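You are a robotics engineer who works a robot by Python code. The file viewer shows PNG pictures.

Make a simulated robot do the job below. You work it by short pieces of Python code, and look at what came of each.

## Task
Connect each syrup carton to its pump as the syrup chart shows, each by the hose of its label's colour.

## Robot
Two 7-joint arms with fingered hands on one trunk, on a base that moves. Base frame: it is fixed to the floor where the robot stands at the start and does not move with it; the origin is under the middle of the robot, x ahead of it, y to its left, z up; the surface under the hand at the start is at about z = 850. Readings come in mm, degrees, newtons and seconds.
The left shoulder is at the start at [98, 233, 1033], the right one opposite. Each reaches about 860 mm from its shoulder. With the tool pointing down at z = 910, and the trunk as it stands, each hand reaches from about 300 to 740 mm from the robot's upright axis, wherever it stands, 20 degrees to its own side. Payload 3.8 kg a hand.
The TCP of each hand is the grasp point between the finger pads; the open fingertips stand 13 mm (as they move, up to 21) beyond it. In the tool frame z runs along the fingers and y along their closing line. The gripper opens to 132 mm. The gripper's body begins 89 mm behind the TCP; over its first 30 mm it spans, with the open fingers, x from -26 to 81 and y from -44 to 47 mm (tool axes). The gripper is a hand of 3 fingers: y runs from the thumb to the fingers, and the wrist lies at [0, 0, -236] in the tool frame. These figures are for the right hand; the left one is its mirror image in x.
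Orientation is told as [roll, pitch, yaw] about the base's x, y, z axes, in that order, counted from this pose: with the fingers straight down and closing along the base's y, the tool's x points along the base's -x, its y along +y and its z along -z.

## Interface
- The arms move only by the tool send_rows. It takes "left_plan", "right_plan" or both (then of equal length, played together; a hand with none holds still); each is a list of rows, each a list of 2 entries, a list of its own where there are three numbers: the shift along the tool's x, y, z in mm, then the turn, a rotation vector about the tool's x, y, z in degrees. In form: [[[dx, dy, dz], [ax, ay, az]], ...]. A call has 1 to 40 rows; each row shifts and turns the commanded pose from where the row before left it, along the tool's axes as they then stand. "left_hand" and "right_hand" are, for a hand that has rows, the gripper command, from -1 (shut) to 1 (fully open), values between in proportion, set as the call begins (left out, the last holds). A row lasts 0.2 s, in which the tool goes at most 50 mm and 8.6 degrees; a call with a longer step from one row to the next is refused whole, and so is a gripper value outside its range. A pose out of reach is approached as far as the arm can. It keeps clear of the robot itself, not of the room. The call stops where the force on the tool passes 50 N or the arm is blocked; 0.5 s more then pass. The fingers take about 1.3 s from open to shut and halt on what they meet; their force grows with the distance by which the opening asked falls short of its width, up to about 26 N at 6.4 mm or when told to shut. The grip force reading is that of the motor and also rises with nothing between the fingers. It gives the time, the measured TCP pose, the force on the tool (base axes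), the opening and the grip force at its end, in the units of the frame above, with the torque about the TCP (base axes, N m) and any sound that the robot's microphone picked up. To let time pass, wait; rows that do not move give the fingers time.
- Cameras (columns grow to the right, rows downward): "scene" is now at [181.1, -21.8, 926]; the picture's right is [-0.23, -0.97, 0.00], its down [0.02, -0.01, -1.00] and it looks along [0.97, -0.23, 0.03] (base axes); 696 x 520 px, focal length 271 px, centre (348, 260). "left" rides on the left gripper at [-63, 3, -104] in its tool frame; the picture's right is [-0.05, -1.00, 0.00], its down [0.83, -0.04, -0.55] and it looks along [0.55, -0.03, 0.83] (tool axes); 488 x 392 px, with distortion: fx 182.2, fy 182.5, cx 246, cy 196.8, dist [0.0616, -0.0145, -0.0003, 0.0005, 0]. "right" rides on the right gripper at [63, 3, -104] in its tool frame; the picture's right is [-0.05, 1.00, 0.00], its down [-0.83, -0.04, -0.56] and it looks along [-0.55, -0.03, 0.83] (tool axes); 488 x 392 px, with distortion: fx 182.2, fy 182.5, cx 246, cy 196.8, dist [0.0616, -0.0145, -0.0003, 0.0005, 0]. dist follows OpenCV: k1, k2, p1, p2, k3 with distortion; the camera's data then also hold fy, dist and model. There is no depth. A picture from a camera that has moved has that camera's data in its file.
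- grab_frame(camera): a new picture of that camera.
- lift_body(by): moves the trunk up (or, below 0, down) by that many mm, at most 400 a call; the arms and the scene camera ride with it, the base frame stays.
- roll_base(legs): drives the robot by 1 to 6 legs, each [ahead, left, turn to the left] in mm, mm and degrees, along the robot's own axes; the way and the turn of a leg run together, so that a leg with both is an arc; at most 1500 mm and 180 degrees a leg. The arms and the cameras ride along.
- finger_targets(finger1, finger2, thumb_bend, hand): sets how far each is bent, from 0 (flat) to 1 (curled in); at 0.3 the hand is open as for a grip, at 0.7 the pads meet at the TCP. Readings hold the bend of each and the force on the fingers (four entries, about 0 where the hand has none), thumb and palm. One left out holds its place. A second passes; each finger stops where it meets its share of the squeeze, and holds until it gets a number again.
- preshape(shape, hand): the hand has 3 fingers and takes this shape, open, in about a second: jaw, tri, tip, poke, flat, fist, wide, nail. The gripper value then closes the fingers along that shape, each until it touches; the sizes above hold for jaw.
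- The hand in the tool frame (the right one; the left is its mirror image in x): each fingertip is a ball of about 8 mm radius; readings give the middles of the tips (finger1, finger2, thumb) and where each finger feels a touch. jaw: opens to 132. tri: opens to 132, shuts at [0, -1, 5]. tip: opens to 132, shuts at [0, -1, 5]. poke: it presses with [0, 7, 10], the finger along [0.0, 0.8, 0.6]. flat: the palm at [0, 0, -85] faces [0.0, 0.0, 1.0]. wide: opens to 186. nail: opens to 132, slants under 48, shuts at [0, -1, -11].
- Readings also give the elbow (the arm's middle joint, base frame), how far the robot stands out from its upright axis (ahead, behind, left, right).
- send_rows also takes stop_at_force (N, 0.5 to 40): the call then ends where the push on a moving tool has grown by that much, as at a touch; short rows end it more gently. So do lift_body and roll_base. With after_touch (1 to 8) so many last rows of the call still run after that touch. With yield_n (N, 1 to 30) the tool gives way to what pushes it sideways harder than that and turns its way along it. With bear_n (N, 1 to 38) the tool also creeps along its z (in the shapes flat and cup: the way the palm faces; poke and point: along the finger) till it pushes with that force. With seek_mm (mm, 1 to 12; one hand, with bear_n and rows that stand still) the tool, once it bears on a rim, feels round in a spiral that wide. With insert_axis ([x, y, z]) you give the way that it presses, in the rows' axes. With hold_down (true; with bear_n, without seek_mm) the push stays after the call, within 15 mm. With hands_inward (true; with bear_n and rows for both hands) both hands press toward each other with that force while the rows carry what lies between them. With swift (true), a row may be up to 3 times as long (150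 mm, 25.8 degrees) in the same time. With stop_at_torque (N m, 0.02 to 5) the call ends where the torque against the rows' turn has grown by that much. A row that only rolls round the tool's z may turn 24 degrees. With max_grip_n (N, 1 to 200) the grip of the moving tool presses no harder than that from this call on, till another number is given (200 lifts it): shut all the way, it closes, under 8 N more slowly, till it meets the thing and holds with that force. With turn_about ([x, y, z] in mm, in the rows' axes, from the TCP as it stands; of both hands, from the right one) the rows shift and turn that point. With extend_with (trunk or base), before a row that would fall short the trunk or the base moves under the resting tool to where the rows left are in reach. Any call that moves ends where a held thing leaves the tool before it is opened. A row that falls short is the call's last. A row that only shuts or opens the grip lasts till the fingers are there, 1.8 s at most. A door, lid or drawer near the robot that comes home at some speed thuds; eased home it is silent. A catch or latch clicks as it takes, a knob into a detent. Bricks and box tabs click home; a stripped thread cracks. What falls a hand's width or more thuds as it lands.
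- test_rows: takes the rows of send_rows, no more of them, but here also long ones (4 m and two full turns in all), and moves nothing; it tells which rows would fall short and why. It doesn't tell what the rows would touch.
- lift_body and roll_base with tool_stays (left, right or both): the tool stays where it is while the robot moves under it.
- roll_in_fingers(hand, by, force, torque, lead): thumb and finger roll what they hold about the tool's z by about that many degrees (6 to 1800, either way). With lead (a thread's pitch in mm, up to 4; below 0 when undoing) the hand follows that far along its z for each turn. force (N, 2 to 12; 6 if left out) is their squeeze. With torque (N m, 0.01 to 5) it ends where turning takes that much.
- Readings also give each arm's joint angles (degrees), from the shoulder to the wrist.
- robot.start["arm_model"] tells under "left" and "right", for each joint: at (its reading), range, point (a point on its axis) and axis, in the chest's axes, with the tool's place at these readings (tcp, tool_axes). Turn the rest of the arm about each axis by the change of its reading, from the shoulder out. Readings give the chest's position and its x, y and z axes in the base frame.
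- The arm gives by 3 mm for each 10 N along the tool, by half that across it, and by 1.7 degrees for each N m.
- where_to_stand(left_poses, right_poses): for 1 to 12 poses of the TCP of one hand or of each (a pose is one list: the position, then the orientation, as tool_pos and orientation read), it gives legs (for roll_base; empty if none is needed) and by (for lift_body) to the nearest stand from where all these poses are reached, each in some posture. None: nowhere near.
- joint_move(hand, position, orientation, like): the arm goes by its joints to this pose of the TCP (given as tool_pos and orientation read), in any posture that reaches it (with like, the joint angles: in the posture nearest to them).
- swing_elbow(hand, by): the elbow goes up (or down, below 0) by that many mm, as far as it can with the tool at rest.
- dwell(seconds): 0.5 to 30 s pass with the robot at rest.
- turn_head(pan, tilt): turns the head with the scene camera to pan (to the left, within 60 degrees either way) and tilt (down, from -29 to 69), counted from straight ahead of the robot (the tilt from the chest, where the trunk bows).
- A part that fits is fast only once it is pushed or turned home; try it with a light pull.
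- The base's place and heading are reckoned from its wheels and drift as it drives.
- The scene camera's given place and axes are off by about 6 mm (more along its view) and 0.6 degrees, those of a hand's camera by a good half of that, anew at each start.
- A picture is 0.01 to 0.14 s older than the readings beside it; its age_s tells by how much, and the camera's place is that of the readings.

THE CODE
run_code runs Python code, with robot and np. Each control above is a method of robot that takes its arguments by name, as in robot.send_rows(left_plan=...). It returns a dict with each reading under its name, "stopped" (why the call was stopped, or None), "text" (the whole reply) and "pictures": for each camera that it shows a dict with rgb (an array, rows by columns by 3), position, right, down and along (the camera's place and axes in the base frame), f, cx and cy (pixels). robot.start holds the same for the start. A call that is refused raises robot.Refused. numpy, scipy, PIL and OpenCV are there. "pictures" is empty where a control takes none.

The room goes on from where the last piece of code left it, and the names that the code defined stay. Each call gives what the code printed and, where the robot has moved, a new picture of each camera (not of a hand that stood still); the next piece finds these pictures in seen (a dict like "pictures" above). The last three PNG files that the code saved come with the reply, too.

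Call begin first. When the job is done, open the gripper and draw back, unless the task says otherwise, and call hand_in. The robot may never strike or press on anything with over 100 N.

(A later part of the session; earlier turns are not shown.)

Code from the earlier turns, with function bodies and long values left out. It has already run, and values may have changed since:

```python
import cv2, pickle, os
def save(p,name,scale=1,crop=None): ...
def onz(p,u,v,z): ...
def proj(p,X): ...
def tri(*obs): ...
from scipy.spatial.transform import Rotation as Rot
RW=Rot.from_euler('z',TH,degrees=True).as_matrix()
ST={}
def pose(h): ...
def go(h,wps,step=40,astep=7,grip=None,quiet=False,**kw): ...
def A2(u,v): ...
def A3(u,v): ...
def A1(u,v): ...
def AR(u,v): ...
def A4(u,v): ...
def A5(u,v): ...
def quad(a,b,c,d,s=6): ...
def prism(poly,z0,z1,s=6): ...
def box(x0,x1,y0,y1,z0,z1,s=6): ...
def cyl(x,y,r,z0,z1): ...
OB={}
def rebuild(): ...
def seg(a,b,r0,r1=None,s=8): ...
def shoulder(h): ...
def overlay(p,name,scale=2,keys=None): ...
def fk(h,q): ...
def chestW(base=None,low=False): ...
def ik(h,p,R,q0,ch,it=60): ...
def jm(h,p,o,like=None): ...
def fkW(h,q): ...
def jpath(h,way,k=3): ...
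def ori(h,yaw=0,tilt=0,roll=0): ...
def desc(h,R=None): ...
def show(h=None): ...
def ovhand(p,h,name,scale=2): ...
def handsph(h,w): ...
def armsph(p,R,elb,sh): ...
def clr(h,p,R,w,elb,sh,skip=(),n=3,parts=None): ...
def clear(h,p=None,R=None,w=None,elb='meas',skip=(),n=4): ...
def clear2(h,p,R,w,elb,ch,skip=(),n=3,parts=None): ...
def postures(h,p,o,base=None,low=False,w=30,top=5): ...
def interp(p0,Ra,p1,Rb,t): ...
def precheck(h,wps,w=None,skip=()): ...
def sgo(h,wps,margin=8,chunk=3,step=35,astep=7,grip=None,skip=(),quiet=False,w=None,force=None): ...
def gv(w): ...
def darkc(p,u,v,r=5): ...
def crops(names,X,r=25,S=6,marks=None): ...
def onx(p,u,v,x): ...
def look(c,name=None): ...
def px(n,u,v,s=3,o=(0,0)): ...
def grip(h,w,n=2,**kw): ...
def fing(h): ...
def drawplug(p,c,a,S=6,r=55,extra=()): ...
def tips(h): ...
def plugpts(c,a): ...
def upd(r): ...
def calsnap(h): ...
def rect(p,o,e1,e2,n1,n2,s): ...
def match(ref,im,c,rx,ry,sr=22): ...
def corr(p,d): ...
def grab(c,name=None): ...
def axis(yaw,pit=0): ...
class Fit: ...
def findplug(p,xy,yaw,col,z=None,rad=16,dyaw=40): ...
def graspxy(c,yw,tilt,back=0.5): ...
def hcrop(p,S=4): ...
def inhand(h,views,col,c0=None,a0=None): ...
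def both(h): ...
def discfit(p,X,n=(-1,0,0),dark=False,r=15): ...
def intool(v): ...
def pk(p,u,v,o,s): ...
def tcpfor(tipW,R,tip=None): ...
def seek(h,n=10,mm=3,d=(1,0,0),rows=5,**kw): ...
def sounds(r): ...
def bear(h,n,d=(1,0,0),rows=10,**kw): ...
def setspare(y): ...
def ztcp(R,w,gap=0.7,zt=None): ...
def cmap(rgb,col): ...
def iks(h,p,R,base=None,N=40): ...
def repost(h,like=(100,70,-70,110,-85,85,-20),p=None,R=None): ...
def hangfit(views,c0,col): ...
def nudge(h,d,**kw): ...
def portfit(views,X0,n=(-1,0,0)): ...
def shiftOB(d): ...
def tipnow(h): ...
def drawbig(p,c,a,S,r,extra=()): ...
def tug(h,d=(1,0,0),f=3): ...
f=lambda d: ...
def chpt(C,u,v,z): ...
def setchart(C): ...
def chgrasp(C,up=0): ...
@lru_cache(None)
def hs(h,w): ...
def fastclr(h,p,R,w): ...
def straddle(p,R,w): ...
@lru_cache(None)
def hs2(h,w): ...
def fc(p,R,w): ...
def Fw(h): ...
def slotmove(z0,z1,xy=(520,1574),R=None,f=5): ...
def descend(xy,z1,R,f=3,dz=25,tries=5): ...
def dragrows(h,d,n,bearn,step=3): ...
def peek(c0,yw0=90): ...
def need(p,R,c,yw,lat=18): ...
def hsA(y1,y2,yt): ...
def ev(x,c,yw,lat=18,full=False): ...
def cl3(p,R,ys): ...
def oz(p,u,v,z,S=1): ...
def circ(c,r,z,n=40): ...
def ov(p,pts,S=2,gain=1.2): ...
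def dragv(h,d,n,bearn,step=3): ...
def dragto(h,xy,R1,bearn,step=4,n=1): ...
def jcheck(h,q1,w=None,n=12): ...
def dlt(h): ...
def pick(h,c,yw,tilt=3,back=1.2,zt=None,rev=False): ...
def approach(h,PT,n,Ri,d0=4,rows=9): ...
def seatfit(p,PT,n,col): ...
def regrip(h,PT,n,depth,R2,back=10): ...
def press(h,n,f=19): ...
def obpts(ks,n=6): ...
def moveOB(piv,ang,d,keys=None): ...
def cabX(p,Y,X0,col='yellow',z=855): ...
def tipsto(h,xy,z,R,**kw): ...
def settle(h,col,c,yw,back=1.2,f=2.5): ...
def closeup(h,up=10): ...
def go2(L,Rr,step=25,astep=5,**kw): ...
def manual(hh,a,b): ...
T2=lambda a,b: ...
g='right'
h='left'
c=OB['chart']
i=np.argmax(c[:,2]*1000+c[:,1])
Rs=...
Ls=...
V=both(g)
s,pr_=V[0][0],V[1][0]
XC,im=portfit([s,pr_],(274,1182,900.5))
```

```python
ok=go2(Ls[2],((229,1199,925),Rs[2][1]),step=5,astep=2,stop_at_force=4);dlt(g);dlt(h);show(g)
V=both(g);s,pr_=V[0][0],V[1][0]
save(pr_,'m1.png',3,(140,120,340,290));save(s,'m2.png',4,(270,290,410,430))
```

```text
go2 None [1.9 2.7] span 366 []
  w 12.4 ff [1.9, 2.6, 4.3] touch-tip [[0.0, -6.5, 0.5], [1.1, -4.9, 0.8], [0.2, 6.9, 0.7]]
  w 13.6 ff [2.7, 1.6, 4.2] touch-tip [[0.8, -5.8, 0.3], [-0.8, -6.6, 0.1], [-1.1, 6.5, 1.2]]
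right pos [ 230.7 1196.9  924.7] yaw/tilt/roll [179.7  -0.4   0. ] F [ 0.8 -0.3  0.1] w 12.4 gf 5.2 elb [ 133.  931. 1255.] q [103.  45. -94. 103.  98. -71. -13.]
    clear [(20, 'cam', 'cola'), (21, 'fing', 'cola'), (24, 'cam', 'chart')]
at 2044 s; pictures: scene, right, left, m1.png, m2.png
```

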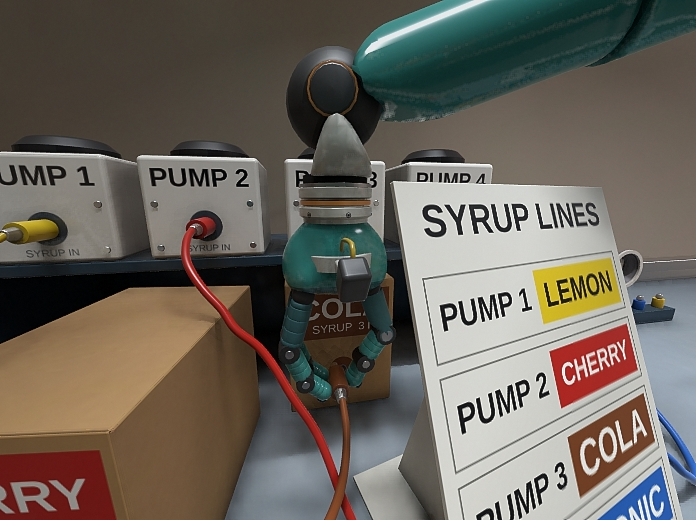

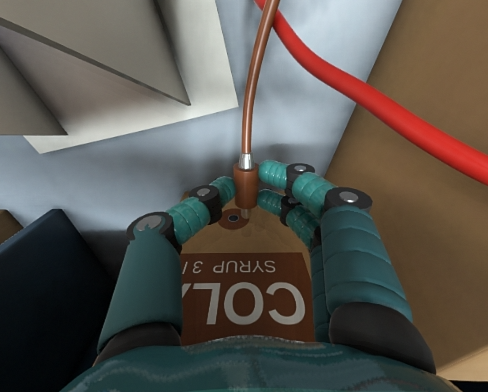

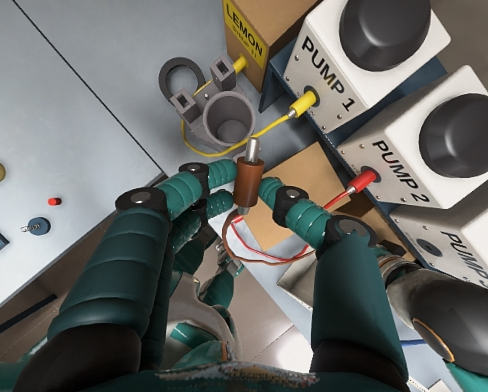

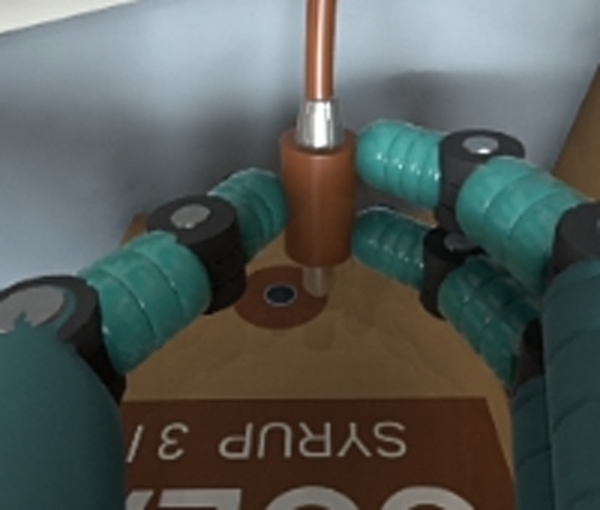

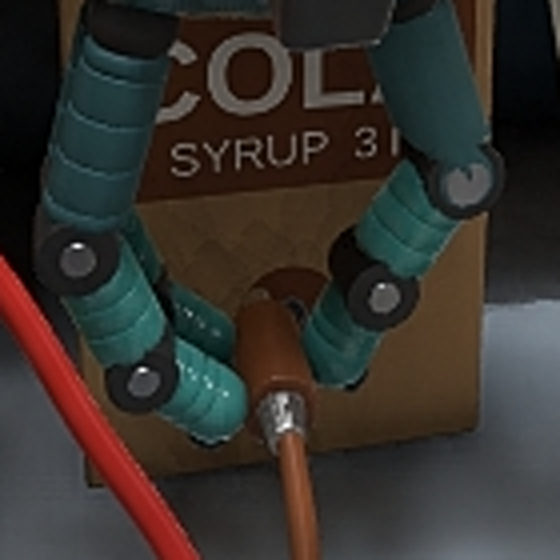

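```python
A=pk(pr_,280,294.5,(140,120),3);B=pk(s,297,309,(270,290),4)
XC,e=tri(A,B);print(XC,e)
print(onz(pr_,A[1],A[2],900.6))
for z in (940,945,950):
    a_=onz(pr_,*pk(pr_,130,399,(140,120),3)[1:],z);b_=onz(pr_,*pk(pr_,486,398,(140,120),3)[1:],z);d=b_-a_;print(z,a_,b_,np.degrees(np.arctan2(-d[0],d[1])))
T=pk(pr_,316,297,(140,120),3);print('tip px',T[1:],proj(pr_,tipnow(g)),tipnow(g))
```

```text
[ 270.7 1181.5  904.5] [0.6, 0.6]
[ 273.8 1180.4  900.6]
940 [ 271.2 1146.3  940. ] [ 275.9 1233.3  940. ] -3.08968768585992
945 [ 265.1 1149.2  945. ] [ 269.6 1231.3  945. ] -3.089687685859897
950 [ 259.1 1152.2  950. ] [ 263.3 1229.4  950. ] -3.0896876858598894
tip px (245.0, 218.66666666666669) [[248.5 219.3]] [ 259.9 1195.3  919.5]
at 2044 s; pictures: none, as the robot has not moved
```

```python
PT=np.array([273.5,1180.8,901]);n=axis(-3.1);TIP=np.array([-29.3,-3.3,5.7])
print(OB['cola'].min(0),OB['cola'].max(0))
for t in (0,-3,-6,-9,-12):
    Ri=ori(g,181.4,t,0)
    print(t,[clear(g,tcpfor(PT+d*n,Ri),Ri,w=14,n=3) for d in (0,10)])
```

```text
[ 275.5 1122.   852. ] [ 453.5 1241.  1003. ]
0 [[(0, 'cam', 'cola'), (7, 'fing', 'cola'), (9, 'body', 'cola')], [(-3, 'fing', 'cola'), (0, 'body', 'cola'), (0, 'cam', 'cola')]]
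-3 [[(0, 'cam', 'cola'), (12, 'fing', 'cola'), (13, 'body', 'cola')], [(0, 'cam', 'cola'), (2, 'fing', 'cola'), (5, 'body', 'cola')]]
-6 [[(3, 'cam', 'cola'), (12, 'fing', 'cola'), (18, 'body', 'cola')], [(0, 'cam', 'cola'), (2, 'fing', 'cola'), (9, 'body', 'cola')]]
-9 [[(7, 'cam', 'cola'), (12, 'fing', 'cola'), (24, 'body', 'cola')], [(0, 'cam', 'cola'), (2, 'fing', 'cola'), (14, 'body', 'cola')]]
-12 [[(11, 'cam', 'cola'), (12, 'fing', 'cola'), (22, 'cam', 'chart')], [(2, 'fing', 'cola'), (3, 'cam', 'cola'), (19, 'body', 'cola')]]
at 2044 s; pictures: none, as the robot has not moved
```

```python
Ri=ori(g,181.4,-5,0)
ok=go2(Ls[3],(tcpfor(PT-9*n,Ri),Ri),step=3,astep=1.5,stop_at_force=4)
upd(robot.dwell(seconds=.5));print(PT-tipnow(g));dlt(g);show(g)
V=both(g);s,pr_=V[0][0],V[1][0];pl_=grab('left')
p0,R=pose(g);a=R@np.array([-1,-.078,0]);a/=np.linalg.norm(a);c=tipnow(g)-29*a
save(np.hstack([drawplug(s,c,a,8,35,[PT]),drawplug(pr_,c+12*a-12*a,a,7,40,[PT])]),'m2.png');save(pl_,'m1.png',4,(330,180,488,330))
```

```text
go2 None [1.2 2.1] span 369 []
[10.3 -2.  -0.1]
  w 12.4 ff [1.9, 2.5, 4.3] touch-tip [[-0.2, -6.3, 0.7], [1.5, -5.5, 0.3], [-0.5, 6.9, 0.9]]
right pos [ 233.5 1185.4  904.2] yaw/tilt/roll [-178.5   -5.     0.3] F [ 0.2 -0.2 -0.2] w 12.4 gf 4.8 elb [ 132.  919. 1252.] q [103.  47. -97. 107.  90. -66. -10.]
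    clear [(9, 'cam', 'cola'), (22, 'fing', 'cola'), (24, 'cam', 'chart')]
at 2047 s; pictures: scene, right, left, m2.png, m1.png
```

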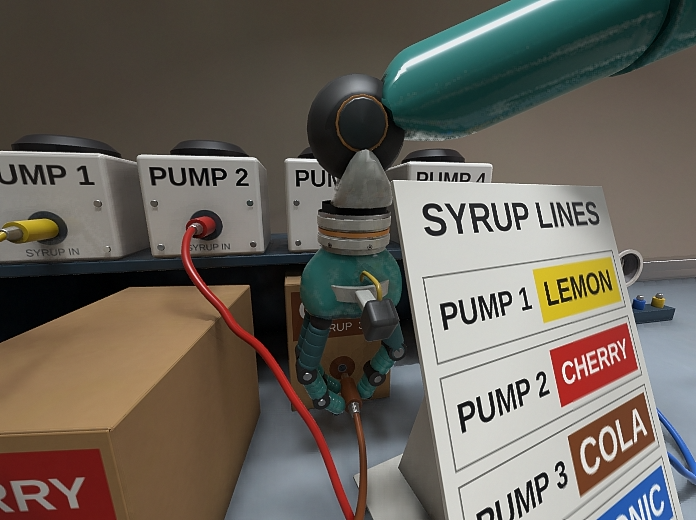

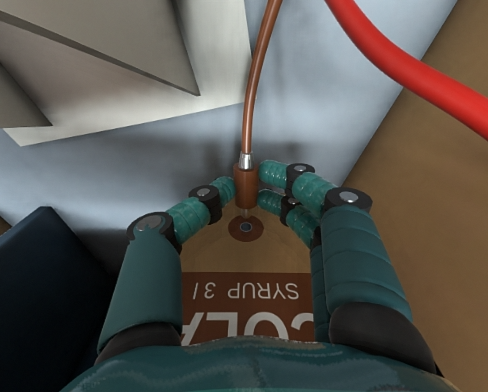

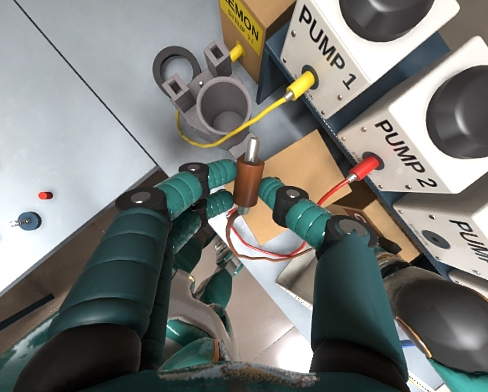

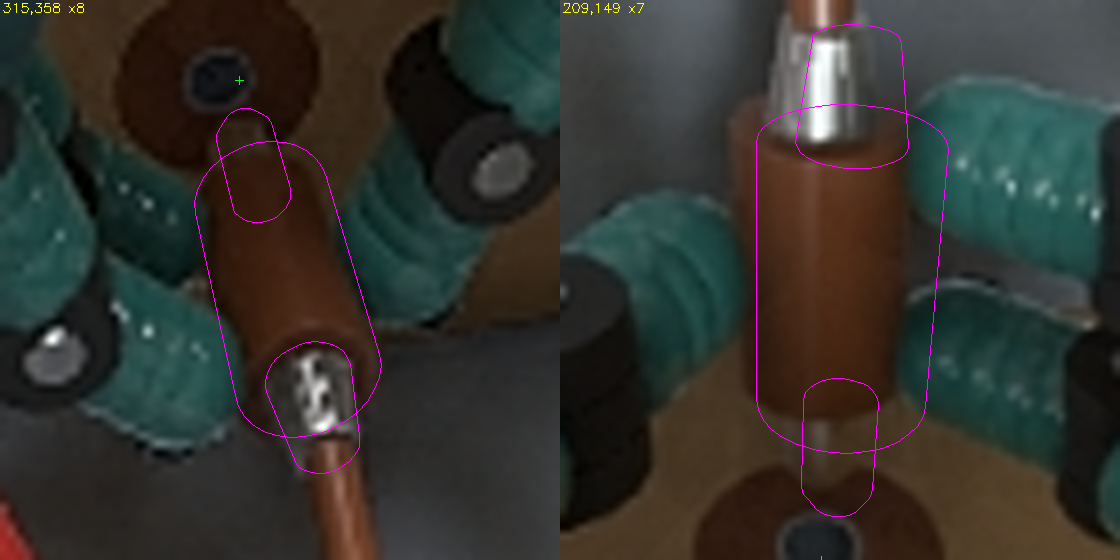

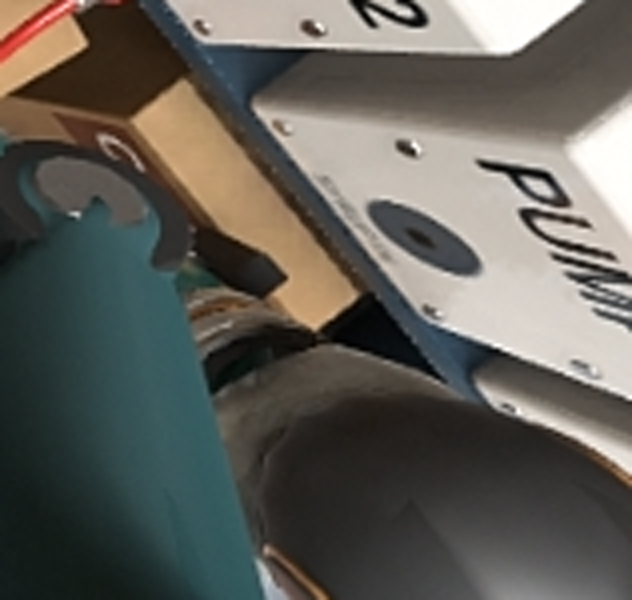

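```python
H,e1=tri(pk(s,220,77,(315,358),8),pk(pr_,260,543,(209,149),7))
T,e2=tri(pk(s,242,120,(315,358),8),pk(pr_,262,482,(209,149),7))
Rr_,e3=tri(pk(s,312,385,(315,358),8),pk(pr_,259,75,(209,149),7))
p0,R=pose(g)
print(H,e1,T,e2,H-T,R.T@(T-p0),R.T@(Rr_-p0),e3,(T-Rr_)/np.linalg.norm(T-Rr_))
print(s['position'],pr_['position'])
```

```text
[ 274.8 1181.9  899.3] [2.0, 2.0] [ 260.6 1182.2  902.5] [1.5, 1.5] [14.1 -0.4 -3.2] [-26.7  -3.8   4.1] [22.4 -0.4  0.3] [2.4, 2.4] [ 1. -0.  0.]
[   3.3 1244.  1090. ] [ 158.5 1183.8 1002.3]
at 2047 s; pictures: none, as the robot has not moved
```

```python
PT=np.array([273.8,1182.2,900.3])
approach(g,PT,n,Ri)
V=both(g);s,pr_=V[0][0],V[1][0]
save(np.hstack([cv2.resize(s['rgb'][345:415,315:385],None,fx=8,fy=8,interpolation=cv2.INTER_CUBIC),cv2.resize(pr_['rgb'][160:240,209:289],None,fx=7,fy=7,interpolation=cv2.INTER_CUBIC)]),'m2.png')
```

```text
err [0.1 1.4 0.4]
[ 2.7 -0.7 -0.5]
True [ 6.  -0.5  0.1] depth 6.0 [-0.1  0.   0.4]
  w 12.9 ff [2.1, 2.3, 4.6] touch-tip [[0.2, -6.2, 1.4], [0.7, -5.1, 0.9], [-1.5, 6.0, 1.1]]
at 2052 s; pictures: scene, right, m2.png
```

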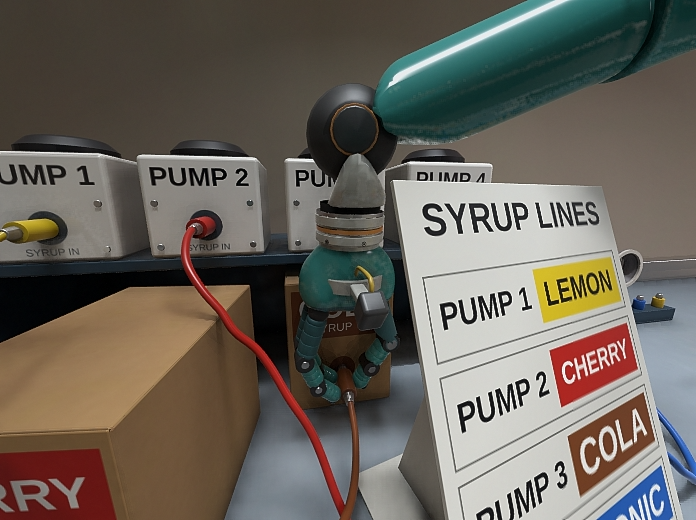

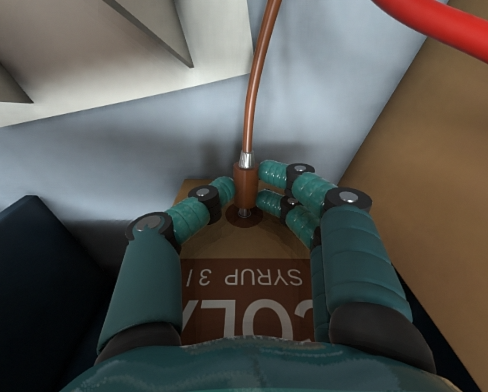

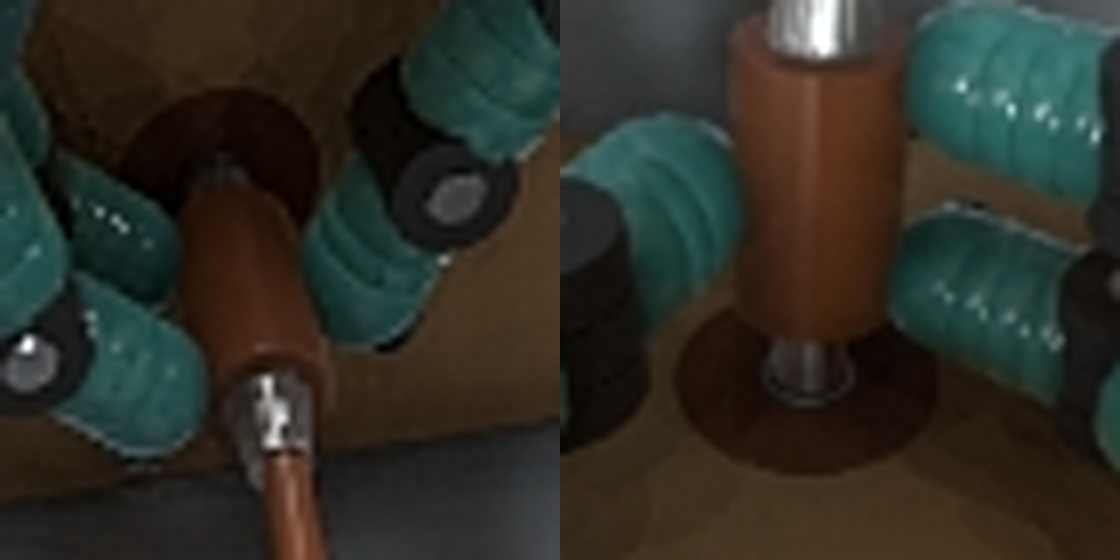

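```python
r=bear(g,8,d=n,rows=10,max_grip_n=9,right_hand=-1);print(tipnow(g)-PT,'depth',(tipnow(g)-PT)@n,Fw(g),ST[g+'_finger forces']);dlt(g)
print([l for l in r['text'].split('\n') if 'torque' in l])
def views(hh=g):
    V=both(hh);s,pr_=V[0][0],V[1][0]
    u,v=proj(s,PT-12*n)[0].round().astype(int)
    save(np.hstack([cv2.resize(s['rgb'][v-35:v+35,u-35:u+35],None,fx=8,fy=8,interpolation=cv2.INTER_CUBIC),cv2.resize(pr_['rgb'][150:230,209:289],None,fx=7,fy=7,interpolation=cv2.INTER_CUBIC)]),'m2.png');return s,pr_
s,pr_=views();pl_=grab('left');save(pl_,'m1.png',4,(330,180,488,330))
```

```text
[]
[ 8.6 -0.6 -1.6] depth 8.635106967519322 [-7.8 -0.4  0.7] [4.1, 4.1, 0.0, 0.0, 9.3, 0.1]
  w 12.9 ff [4.1, 4.1, 9.3] touch-tip [[-0.5, -6.3, 1.4], [0.8, -5.1, 0.6], [-1.0, 6.4, 2.9]]
[]
at 2055 s; pictures: scene, m2.png, m1.png
```

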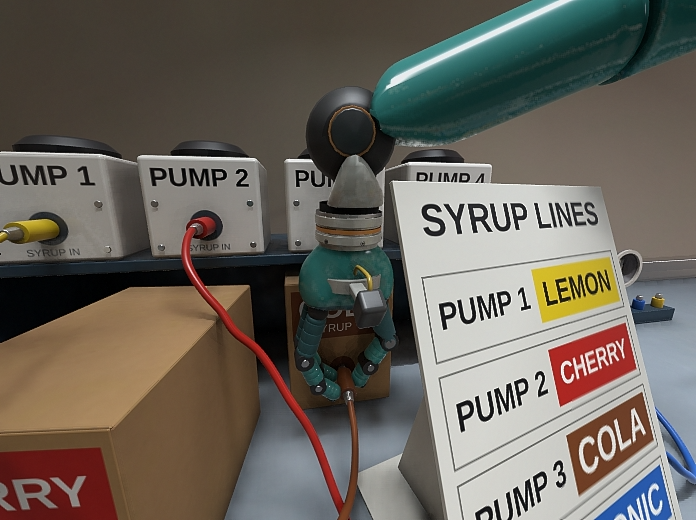

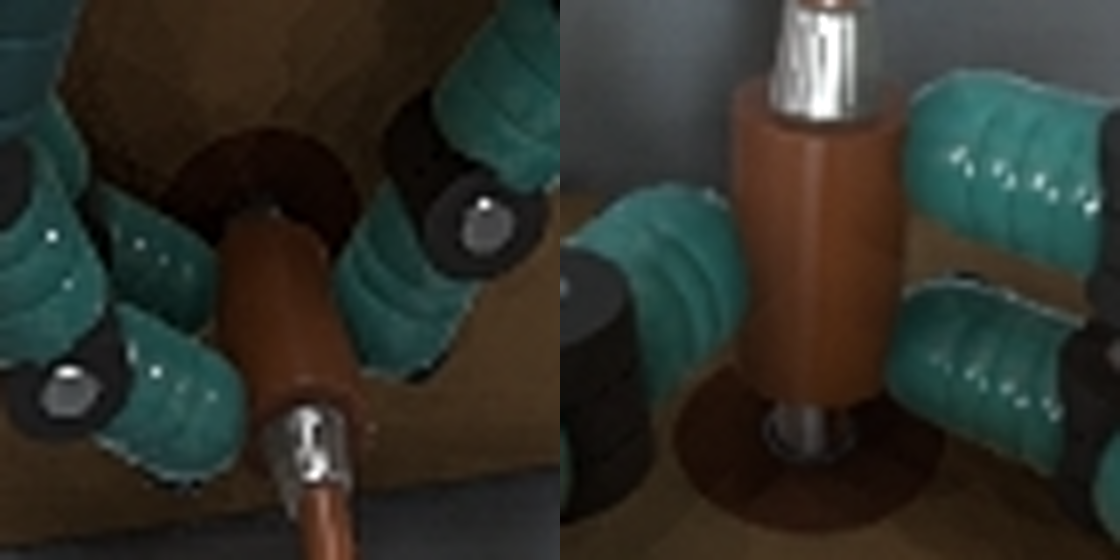

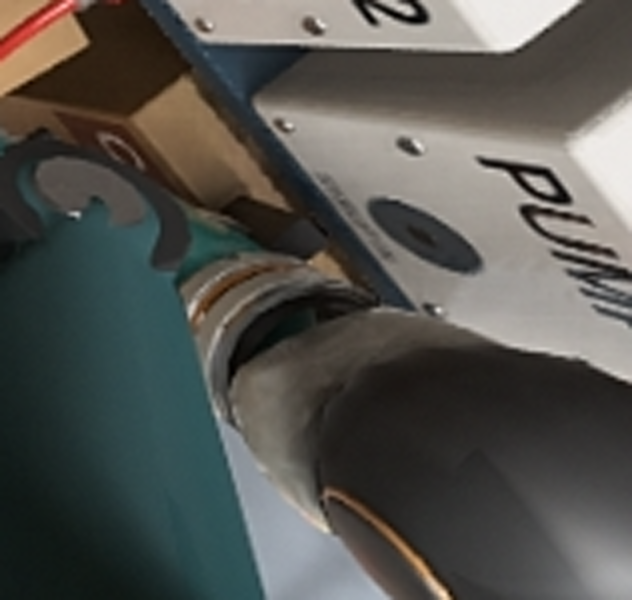

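```python
upd(robot.dwell(seconds=.5));print({k:v for k,v in ST.items() if 'right' in k and ('torque' in k or 'force' in k)})
show(g)
```

```text
{'right_wrist_force': [-4.0, 7.5, 1.0], 'right_mean force': [-3.48, 7.39, 0.47], 'right_finger_force': 8.6, 'right_finger forces': [4.0, 4.2, 0.0, 0.1, 9.3, 0.1]}
right pos [ 252.7 1184.2  901.9] yaw/tilt/roll [-178.5   -4.8   -0.1] F [-8.4 -1.3  1. ] w 12.9 gf 8.6 elb [ 133.  924. 1244.] q [102.  46. -96. 103.  92. -67. -14.]
    clear [(-1, 'cam', 'cola'), (3, 'fing', 'cola'), (7, 'body', 'cola')]
at 2055 s; pictures: scene
```

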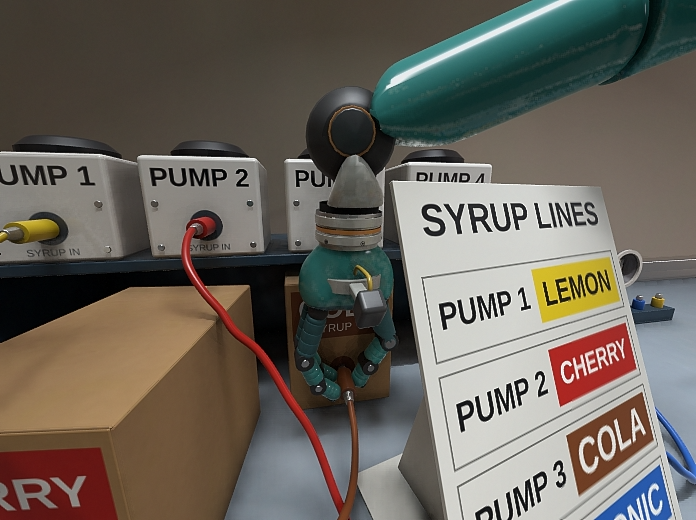

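```python
r=upd(robot.dwell(seconds=.5));print(r['text']);print(list(r.keys()))
```

```text
time_s: 2055.7
left_tool_pos: [1692.8, 549.2, 1191.8]
left_orientation: [0.0, -30.2, -25.3]
left_wrist_force: [-0.4, 0.5, -0.8]
left_mean force: [0.09, 0.08, -0.23]
left_moment: [-0.01, -0.01, 0.0]
left_grip_width: 14.1
left_finger_force: 4.6
left_shape: jaw
left_bend: [0.68, 0.67, 0.64]
left_finger forces: [3.0, 1.6, 0.0, 0.0, 4.6, 0.1]
left_fingertips: [[-11.6, 11.1, 5.7], [12.3, 13.2, 4.9], [0.0, -18.6, 4.2]]
left_touch: [[-10.6, 5.0, 5.3], [9.6, 6.9, 5.9], [-1.3, -11.6, 5.4]]
left_joint angles: [148.6, 57.0, -99.7, 121.8, -66.6, 92.6, 38.8]
left_elbow: [1830.7, 754.5, 1457.7]
right_tool_pos: [1517.4, 381.1, 901.9]
right_orientation: [0.1, -4.8, -68.9]
right_wrist_force: [-4.2, 8.4, 0.2]
right_mean force: [-3.51, 7.23, 0.9]
right_moment: [0.04, 0.0, -0.04]
right_grip_width: 12.9
right_finger_force: 8.7
right_shape: jaw
right_bend: [0.66, 0.67, 0.66]
right_finger forces: [4.1, 4.2, 0.0, 0.0, 9.3, 0.0]
right_fingertips: [[12.2, 14.5, 4.9], [-11.6, 12.6, 5.1], [0.2, -16.1, 3.6]]
right_touch: [[11.8, 8.8, 6.4], [-10.5, 7.1, 6.2], [-1.0, -10.1, 5.9]]
right_joint angles: [101.7, 45.9, -96.5, 102.6, 91.5, -66.8, -14.5]
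right_elbow: [1232.7, 406.4, 1244.5]
trunk travel left (down, up): [-477.0, 5.0]
robot x, y, heading: [1440.3, 830.5, -70.5]
stands out: [480.0, 280.0, 408.0, 412.0]
chest position: [1437.7, 846.1, 1179.5]
chest axes: [[0.3325, -0.9319, -0.1451], [0.9419, 0.336, 0.0001], [0.0487, -0.1367, 0.9894]]
head pan, tilt: [-14.9, 12.0]
['stopped', 'text', 'time_s', 'left_tool_pos', 'left_orientation', 'left_wrist_force', 'left_mean force', 'left_moment', 'left_grip_width', 'left_finger_force', 'left_shape', 'left_bend', 'left_finger forces', 'left_fingertips', 'left_touch', 'left_joint angles', 'left_elbow', 'right_tool_pos', 'right_orientation', 'right_wrist_force', 'right_mean force', 'right_moment', 'right_grip_width', 'right_finger_force', 'right_shape', 'right_bend', 'right_finger forces', 'right_fingertips', 'right_touch', 'right_joint angles', 'right_elbow', 'trunk travel left (down, up)', 'robot x, y, heading', 'stands out', 'chest position', 'chest axes', 'head pan, tilt', 'pictures']
at 2056 s; pictures: scene
```

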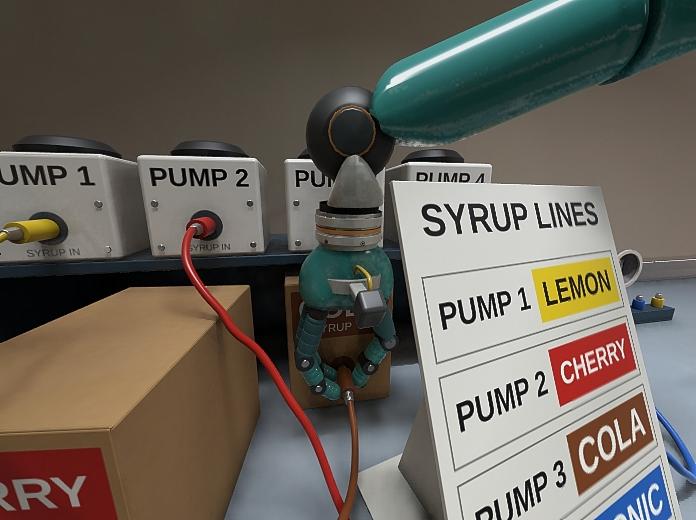

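```python
r=bear(g,9.5,d=n,rows=6);dep=(tipnow(g)-PT)@n;print(tipnow(g)-PT,'depth',dep,Fw(g),ST['right_moment']);dlt(g)
nudge(g,-1.5*n);print(Fw(g));grip(g,30,n=4);dlt(g)
s,pr_=views()
```

```text
[]
[10.  -0.8  1.1] depth 10.04136258954595 [-8.  -0.   1.4] [0.03, 0.01, -0.04]
  w 12.9 ff [4.1, 4.3, 9.2] touch-tip [[-0.5, -5.3, 1.3], [0.6, -5.6, 1.3], [-1.4, 5.7, 2.8]]
[-6.  -0.6  0.6]
  w 29.5 ff [0.0, 0.0, 0.0] touch-tip [None, None, None]
at 2061 s; pictures: scene, right, m2.png
```

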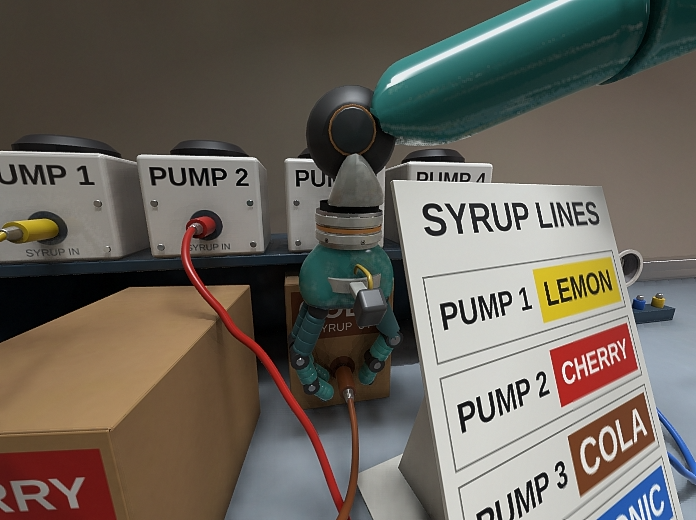

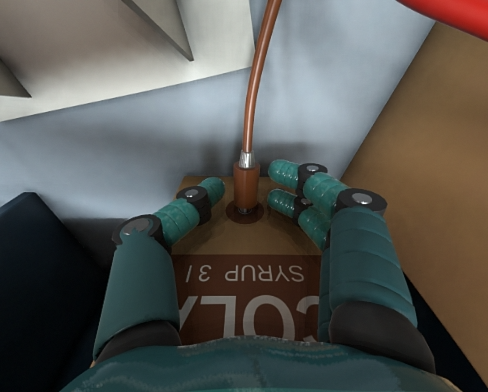

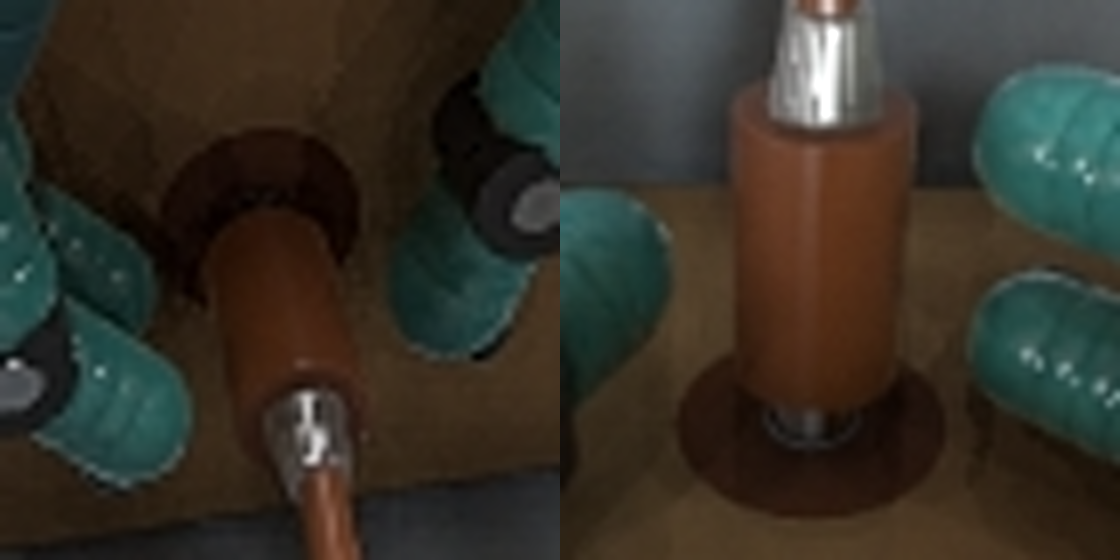

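```python
R2=ori(g,179,-7,0)
regrip(g,PT+[0,0.3,0],n,9.5,R2,back=10)
s,pr_=views();show(g)
```

```text
[ 243.8 1184.1  904.9] [(2, 'cam', 'cola'), (6, 'fing', 'cola'), (16, 'body', 'cola'), (18, 'cam', 'shelf')]
err [-3.6 -0.8 -0. ]
[[ 233.4 1207.9  897.7]
 [ 256.  1207.2  901. ]
 [ 242.7 1160.2  898.6]]
right pos [ 243.3 1184.6  904. ] yaw/tilt/roll [178.9  -6.9  -0.1] F [ 0.2  0.5 -0.6] w 29.5 gf 0.0 elb [ 131.  920. 1251.] q [102.  47. -97. 107.  88. -66.  -7.]
    clear [(4, 'cam', 'cola'), (11, 'fing', 'cola'), (21, 'body', 'cola')]
at 2064 s; pictures: scene, right, m2.png
```

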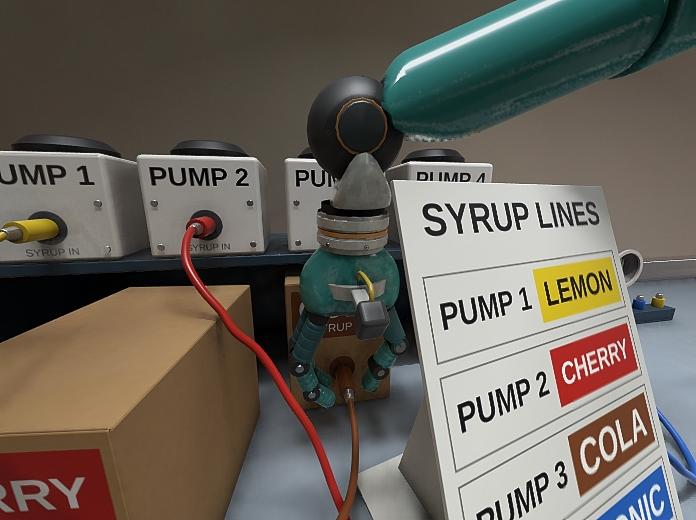

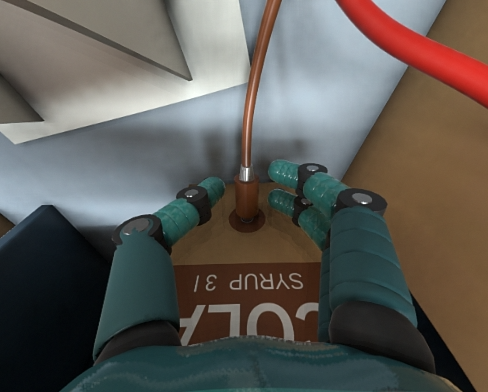

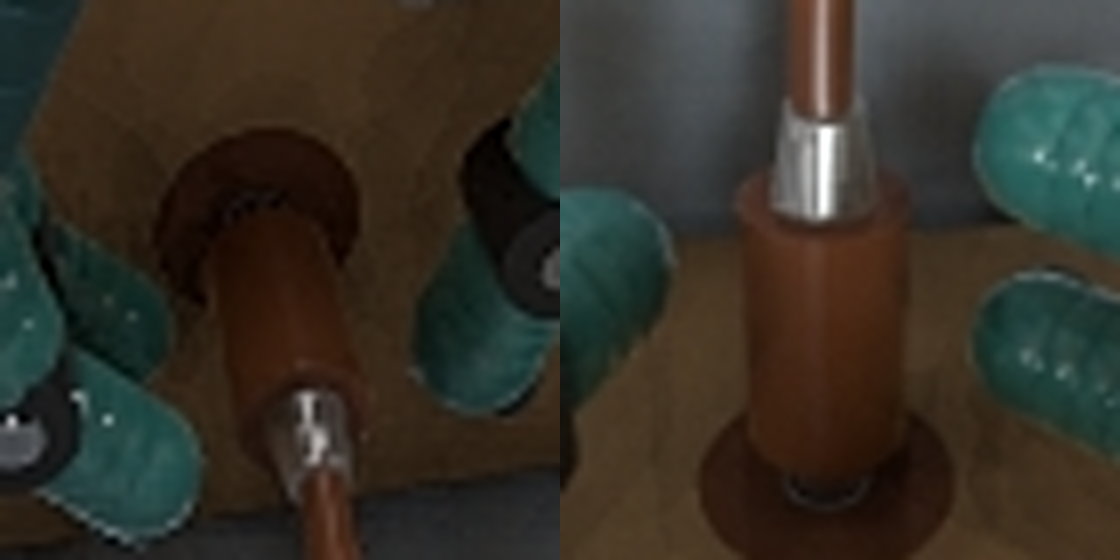

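```python
nudge(g,2*n+[0,-.3,1])
sn=press(g,n,f=17);print('snap',sn,ST['right_moment'])
s,pr_=views();dlt(h)
```

```text
w 12.1 ff [5.1, 6.4, 10.2] touch-tip [[-4.9, -2.8, 0.5], [1.8, -6.3, 1.4], [1.0, 5.1, 0.9]]
[ 244.5 1184.1  905.3] [-0.6  0.9  0.2]
[]
[ 2.9 -0.4 -0.6] [-16.9   0.9   2.1] None
  w 11.8 ff [12.4, 9.0, 17.0] touch-tip [[-4.2, -2.8, -0.1], [0.7, -5.5, 0.0], [0.4, 4.8, 0.7]]
snap False [0.1, 0.03, 0.11]
  w 14.4 ff [2.5, 2.1, 4.7] touch-tip [[0.0, -5.5, 0.0], [-1.2, -6.8, -0.6], [0.4, 7.3, 1.1]]
at 2069 s; pictures: scene, right, m2.png
```

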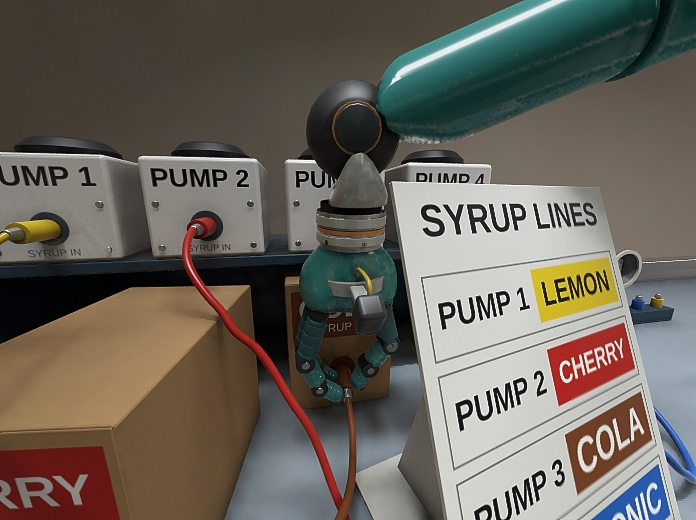

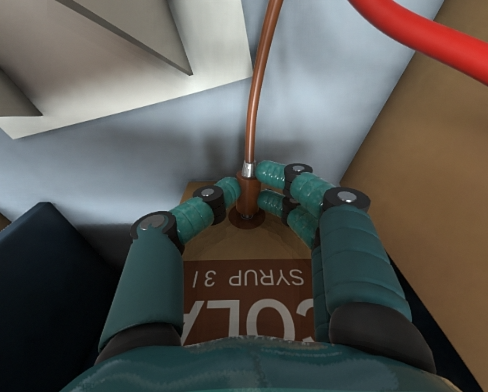

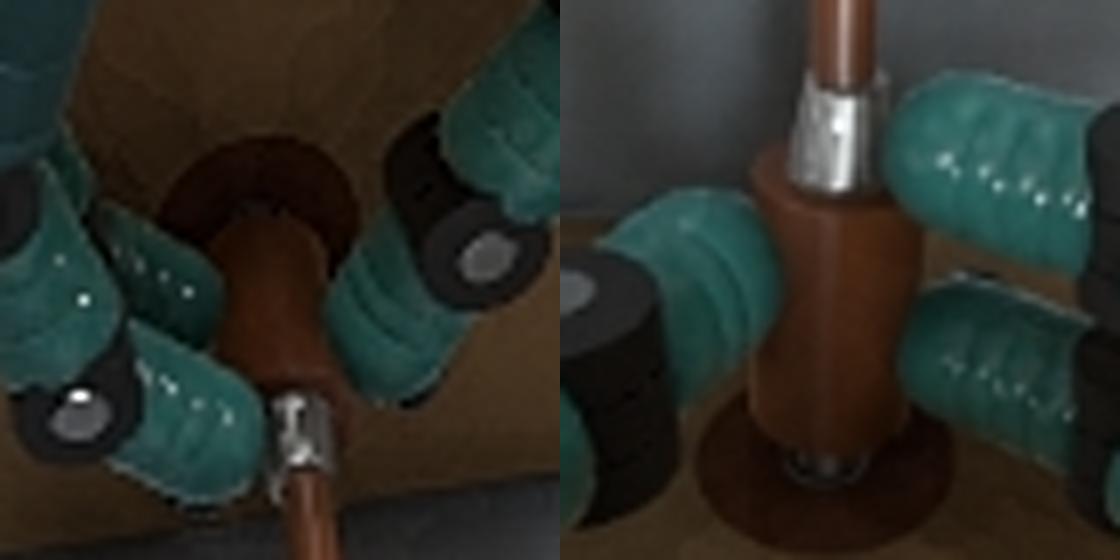

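```python
nudge(g,[0,-1.0,0]);print(Fw(g),ST['right_moment'])
p0=pose(g)[0];r=bear(g,19,d=n,rows=8);print(pose(g)[0]-p0,Fw(g),ST['right_moment']);dlt(g)
s,pr_=views();dlt(h)
```

```text
[-16.7   1.4   2.5] [0.11, -0.02, 0.09]
[]
[0.2 0.  0. ] [-18.9   1.7   2.3] [0.08, 0.04, 0.07]
  w 11.5 ff [13.7, 9.4, 18.1] touch-tip [[-3.5, -2.7, 0.3], [1.3, -6.7, 1.1], [0.7, 5.1, 0.4]]
  w 14.3 ff [2.6, 2.1, 4.7] touch-tip [[0.7, -6.7, 0.5], [-1.2, -6.7, 0.4], [0.1, 6.9, -0.2]]
at 2072 s; pictures: scene, m2.png
```

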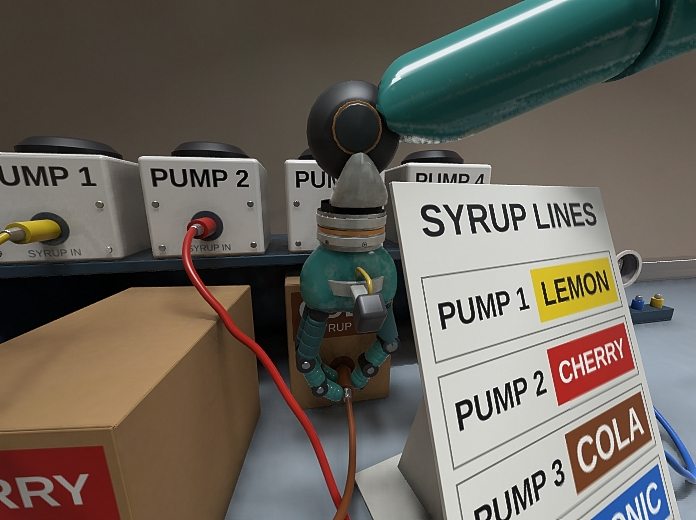

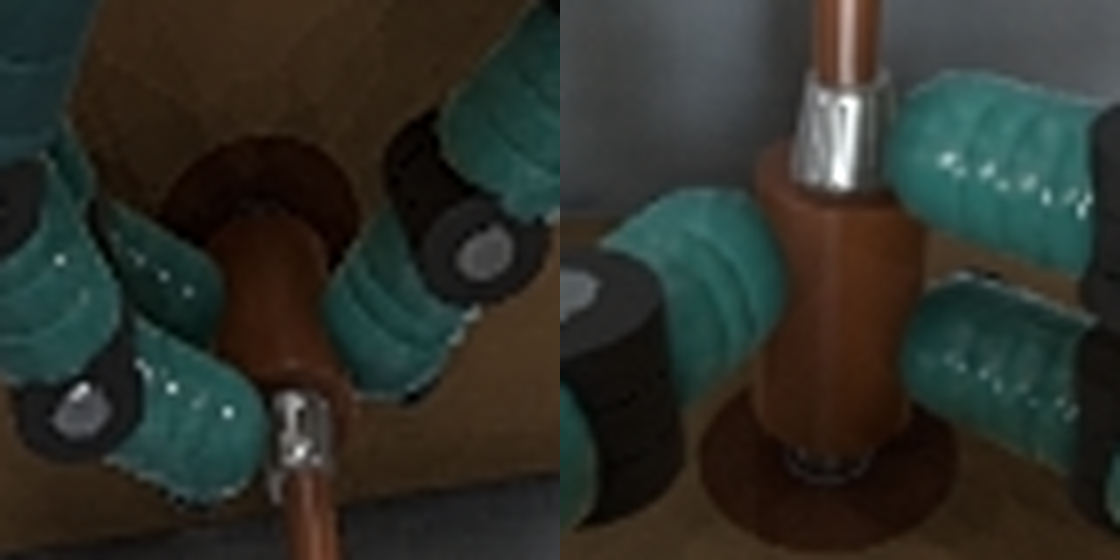

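```python
nudge(g,[0,0.6,1.2]);print(Fw(g),ST['right_moment'],'snap' in ST['text'] if 'text' in ST else '')
p0=pose(g)[0];r=bear(g,22,d=n,rows=6);print(pose(g)[0]-p0,Fw(g),ST['right_moment']);dlt(g)
s,pr_=views();dlt(h)
```

```text
[-16.1   1.    1.6] [0.08, 0.01, 0.1] 
[]
[1.3 1.6 1.8] [-22.5   0.9   2.4] [0.13, 0.04, 0.1]
  w 11.6 ff [14.8, 8.0, 18.3] touch-tip [[-4.4, -4.2, 1.1], [0.5, -6.2, 2.6], [-0.4, 6.5, 2.7]]
  w 14.3 ff [2.6, 2.1, 4.8] touch-tip [[1.0, -6.4, 0.7], [-0.4, -6.4, -0.1], [-1.0, 6.4, 1.2]]
at 2075 s; pictures: scene, m2.png
```

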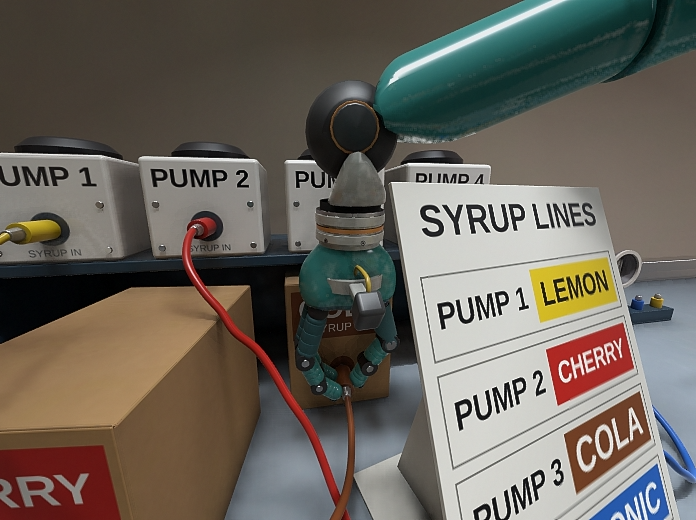

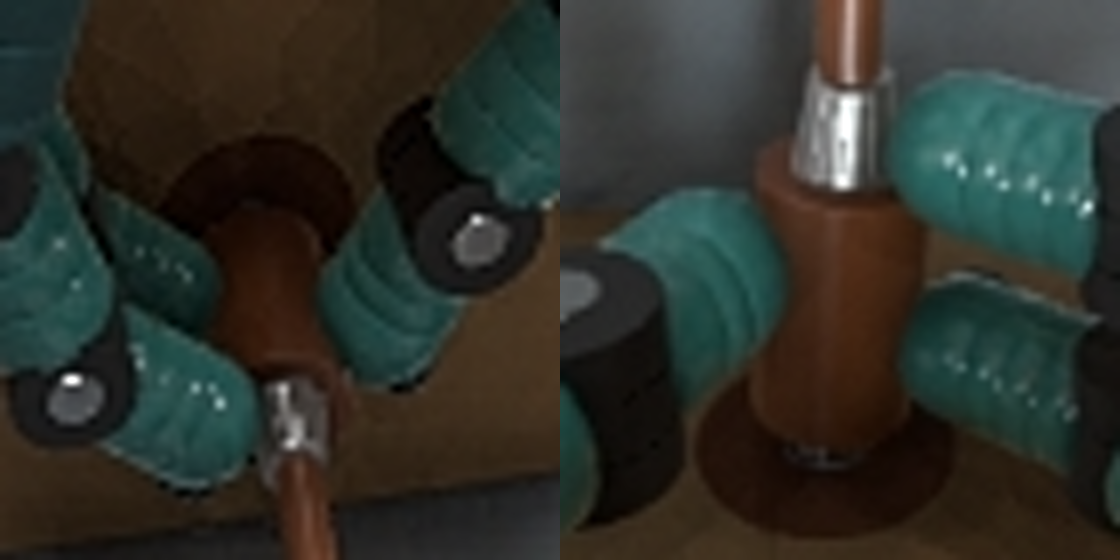

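```python
def Mw(hh): return np.array(ST[hh+'_moment'])@RW
def resid(hh,PT):
    upd(robot.dwell(seconds=.5));F=np.array(ST[hh+'_mean force'])@RW;r_=(PT+4*n-pose(hh)[0])/1000;print('F',F.round(1),'M at hole',((Mw(hh)-np.cross(r_,F))*1000).round(),pose(hh)[0])
resid(g,PT)
nudge(g,-4*n);resid(g,PT)
p0,R=pose(g);Rz=Rot.from_euler('ZY',[4,1.5],degrees=True).as_matrix()
go(g,[(PT+Rz@(p0-PT)+[0,0,0.5],Rz@R)],step=1,astep=1,quiet=True);resid(g,PT);dlt(g)
s,pr_=views()
```

```text
F [-22.8   0.9   3.2] M at hole [ 3. 90. 64.] [ 246.8 1183.8  906.3]
F [-15.8   0.3   1.8] M at hole [-15.  88. 118.] [ 246.5 1183.8  906.6]
F [-13.6   1.    1.1] M at hole [-27.  79.  -6.] [ 248.6 1180.7  905.9]
  w 11.8 ff [12.0, 8.2, 16.0] touch-tip [[-4.5, -2.7, 0.8], [0.8, -5.5, 3.0], [-0.7, 6.2, 3.6]]
at 2079 s; pictures: scene, right, m2.png
```

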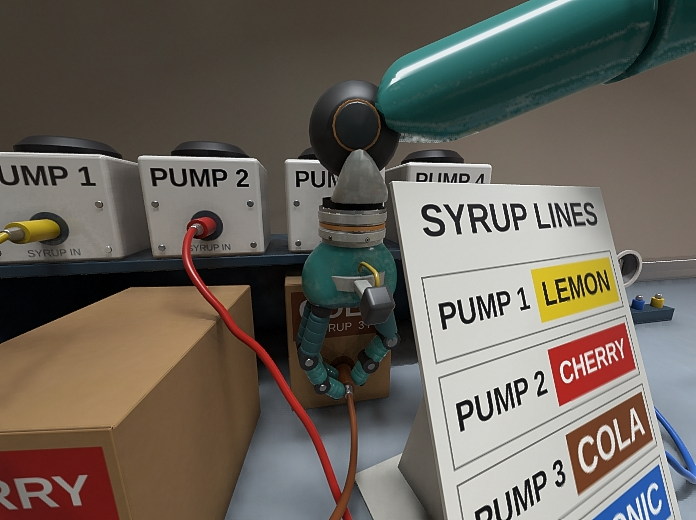

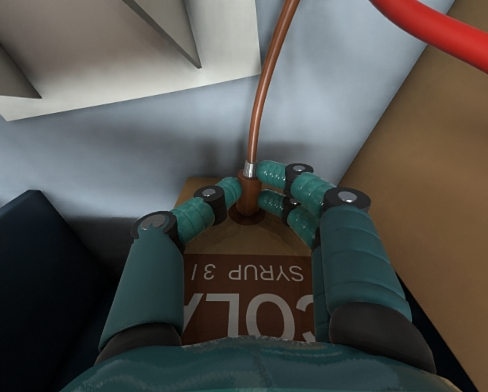

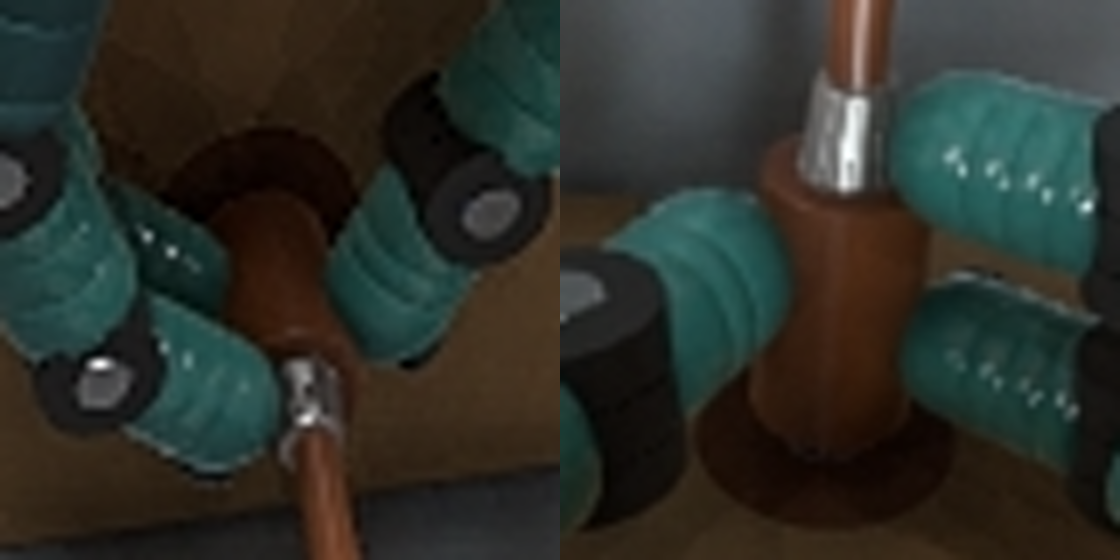

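```python
r=nudge(g,-5*n);sounds(r);print(Fw(g));r=grip(g,28,n=4);sounds(r);dlt(g)
R2=ori(g,181,-6,0)
regrip(g,PT+[0,-0.3,-0.9],n,11.5,R2,back=9)
s,pr_=views()
```

```text
[]
[-4.5  2.2  0.2]
[]
  w 29.2 ff [0.0, 0.1, 0.1] touch-tip [None, None, None]
[ 246.9 1183.3  904. ] [(0, 'cam', 'cola'), (4, 'fing', 'cola'), (11, 'body', 'cola'), (13, 'cam', 'shelf')]
err [-3.   0.4 -1.6]
[[ 235.9 1205.4  897.2]
 [ 259.5 1207.   900.7]
 [ 248.3 1160.4  900.1]]
at 2084 s; pictures: scene, right, m2.png
```

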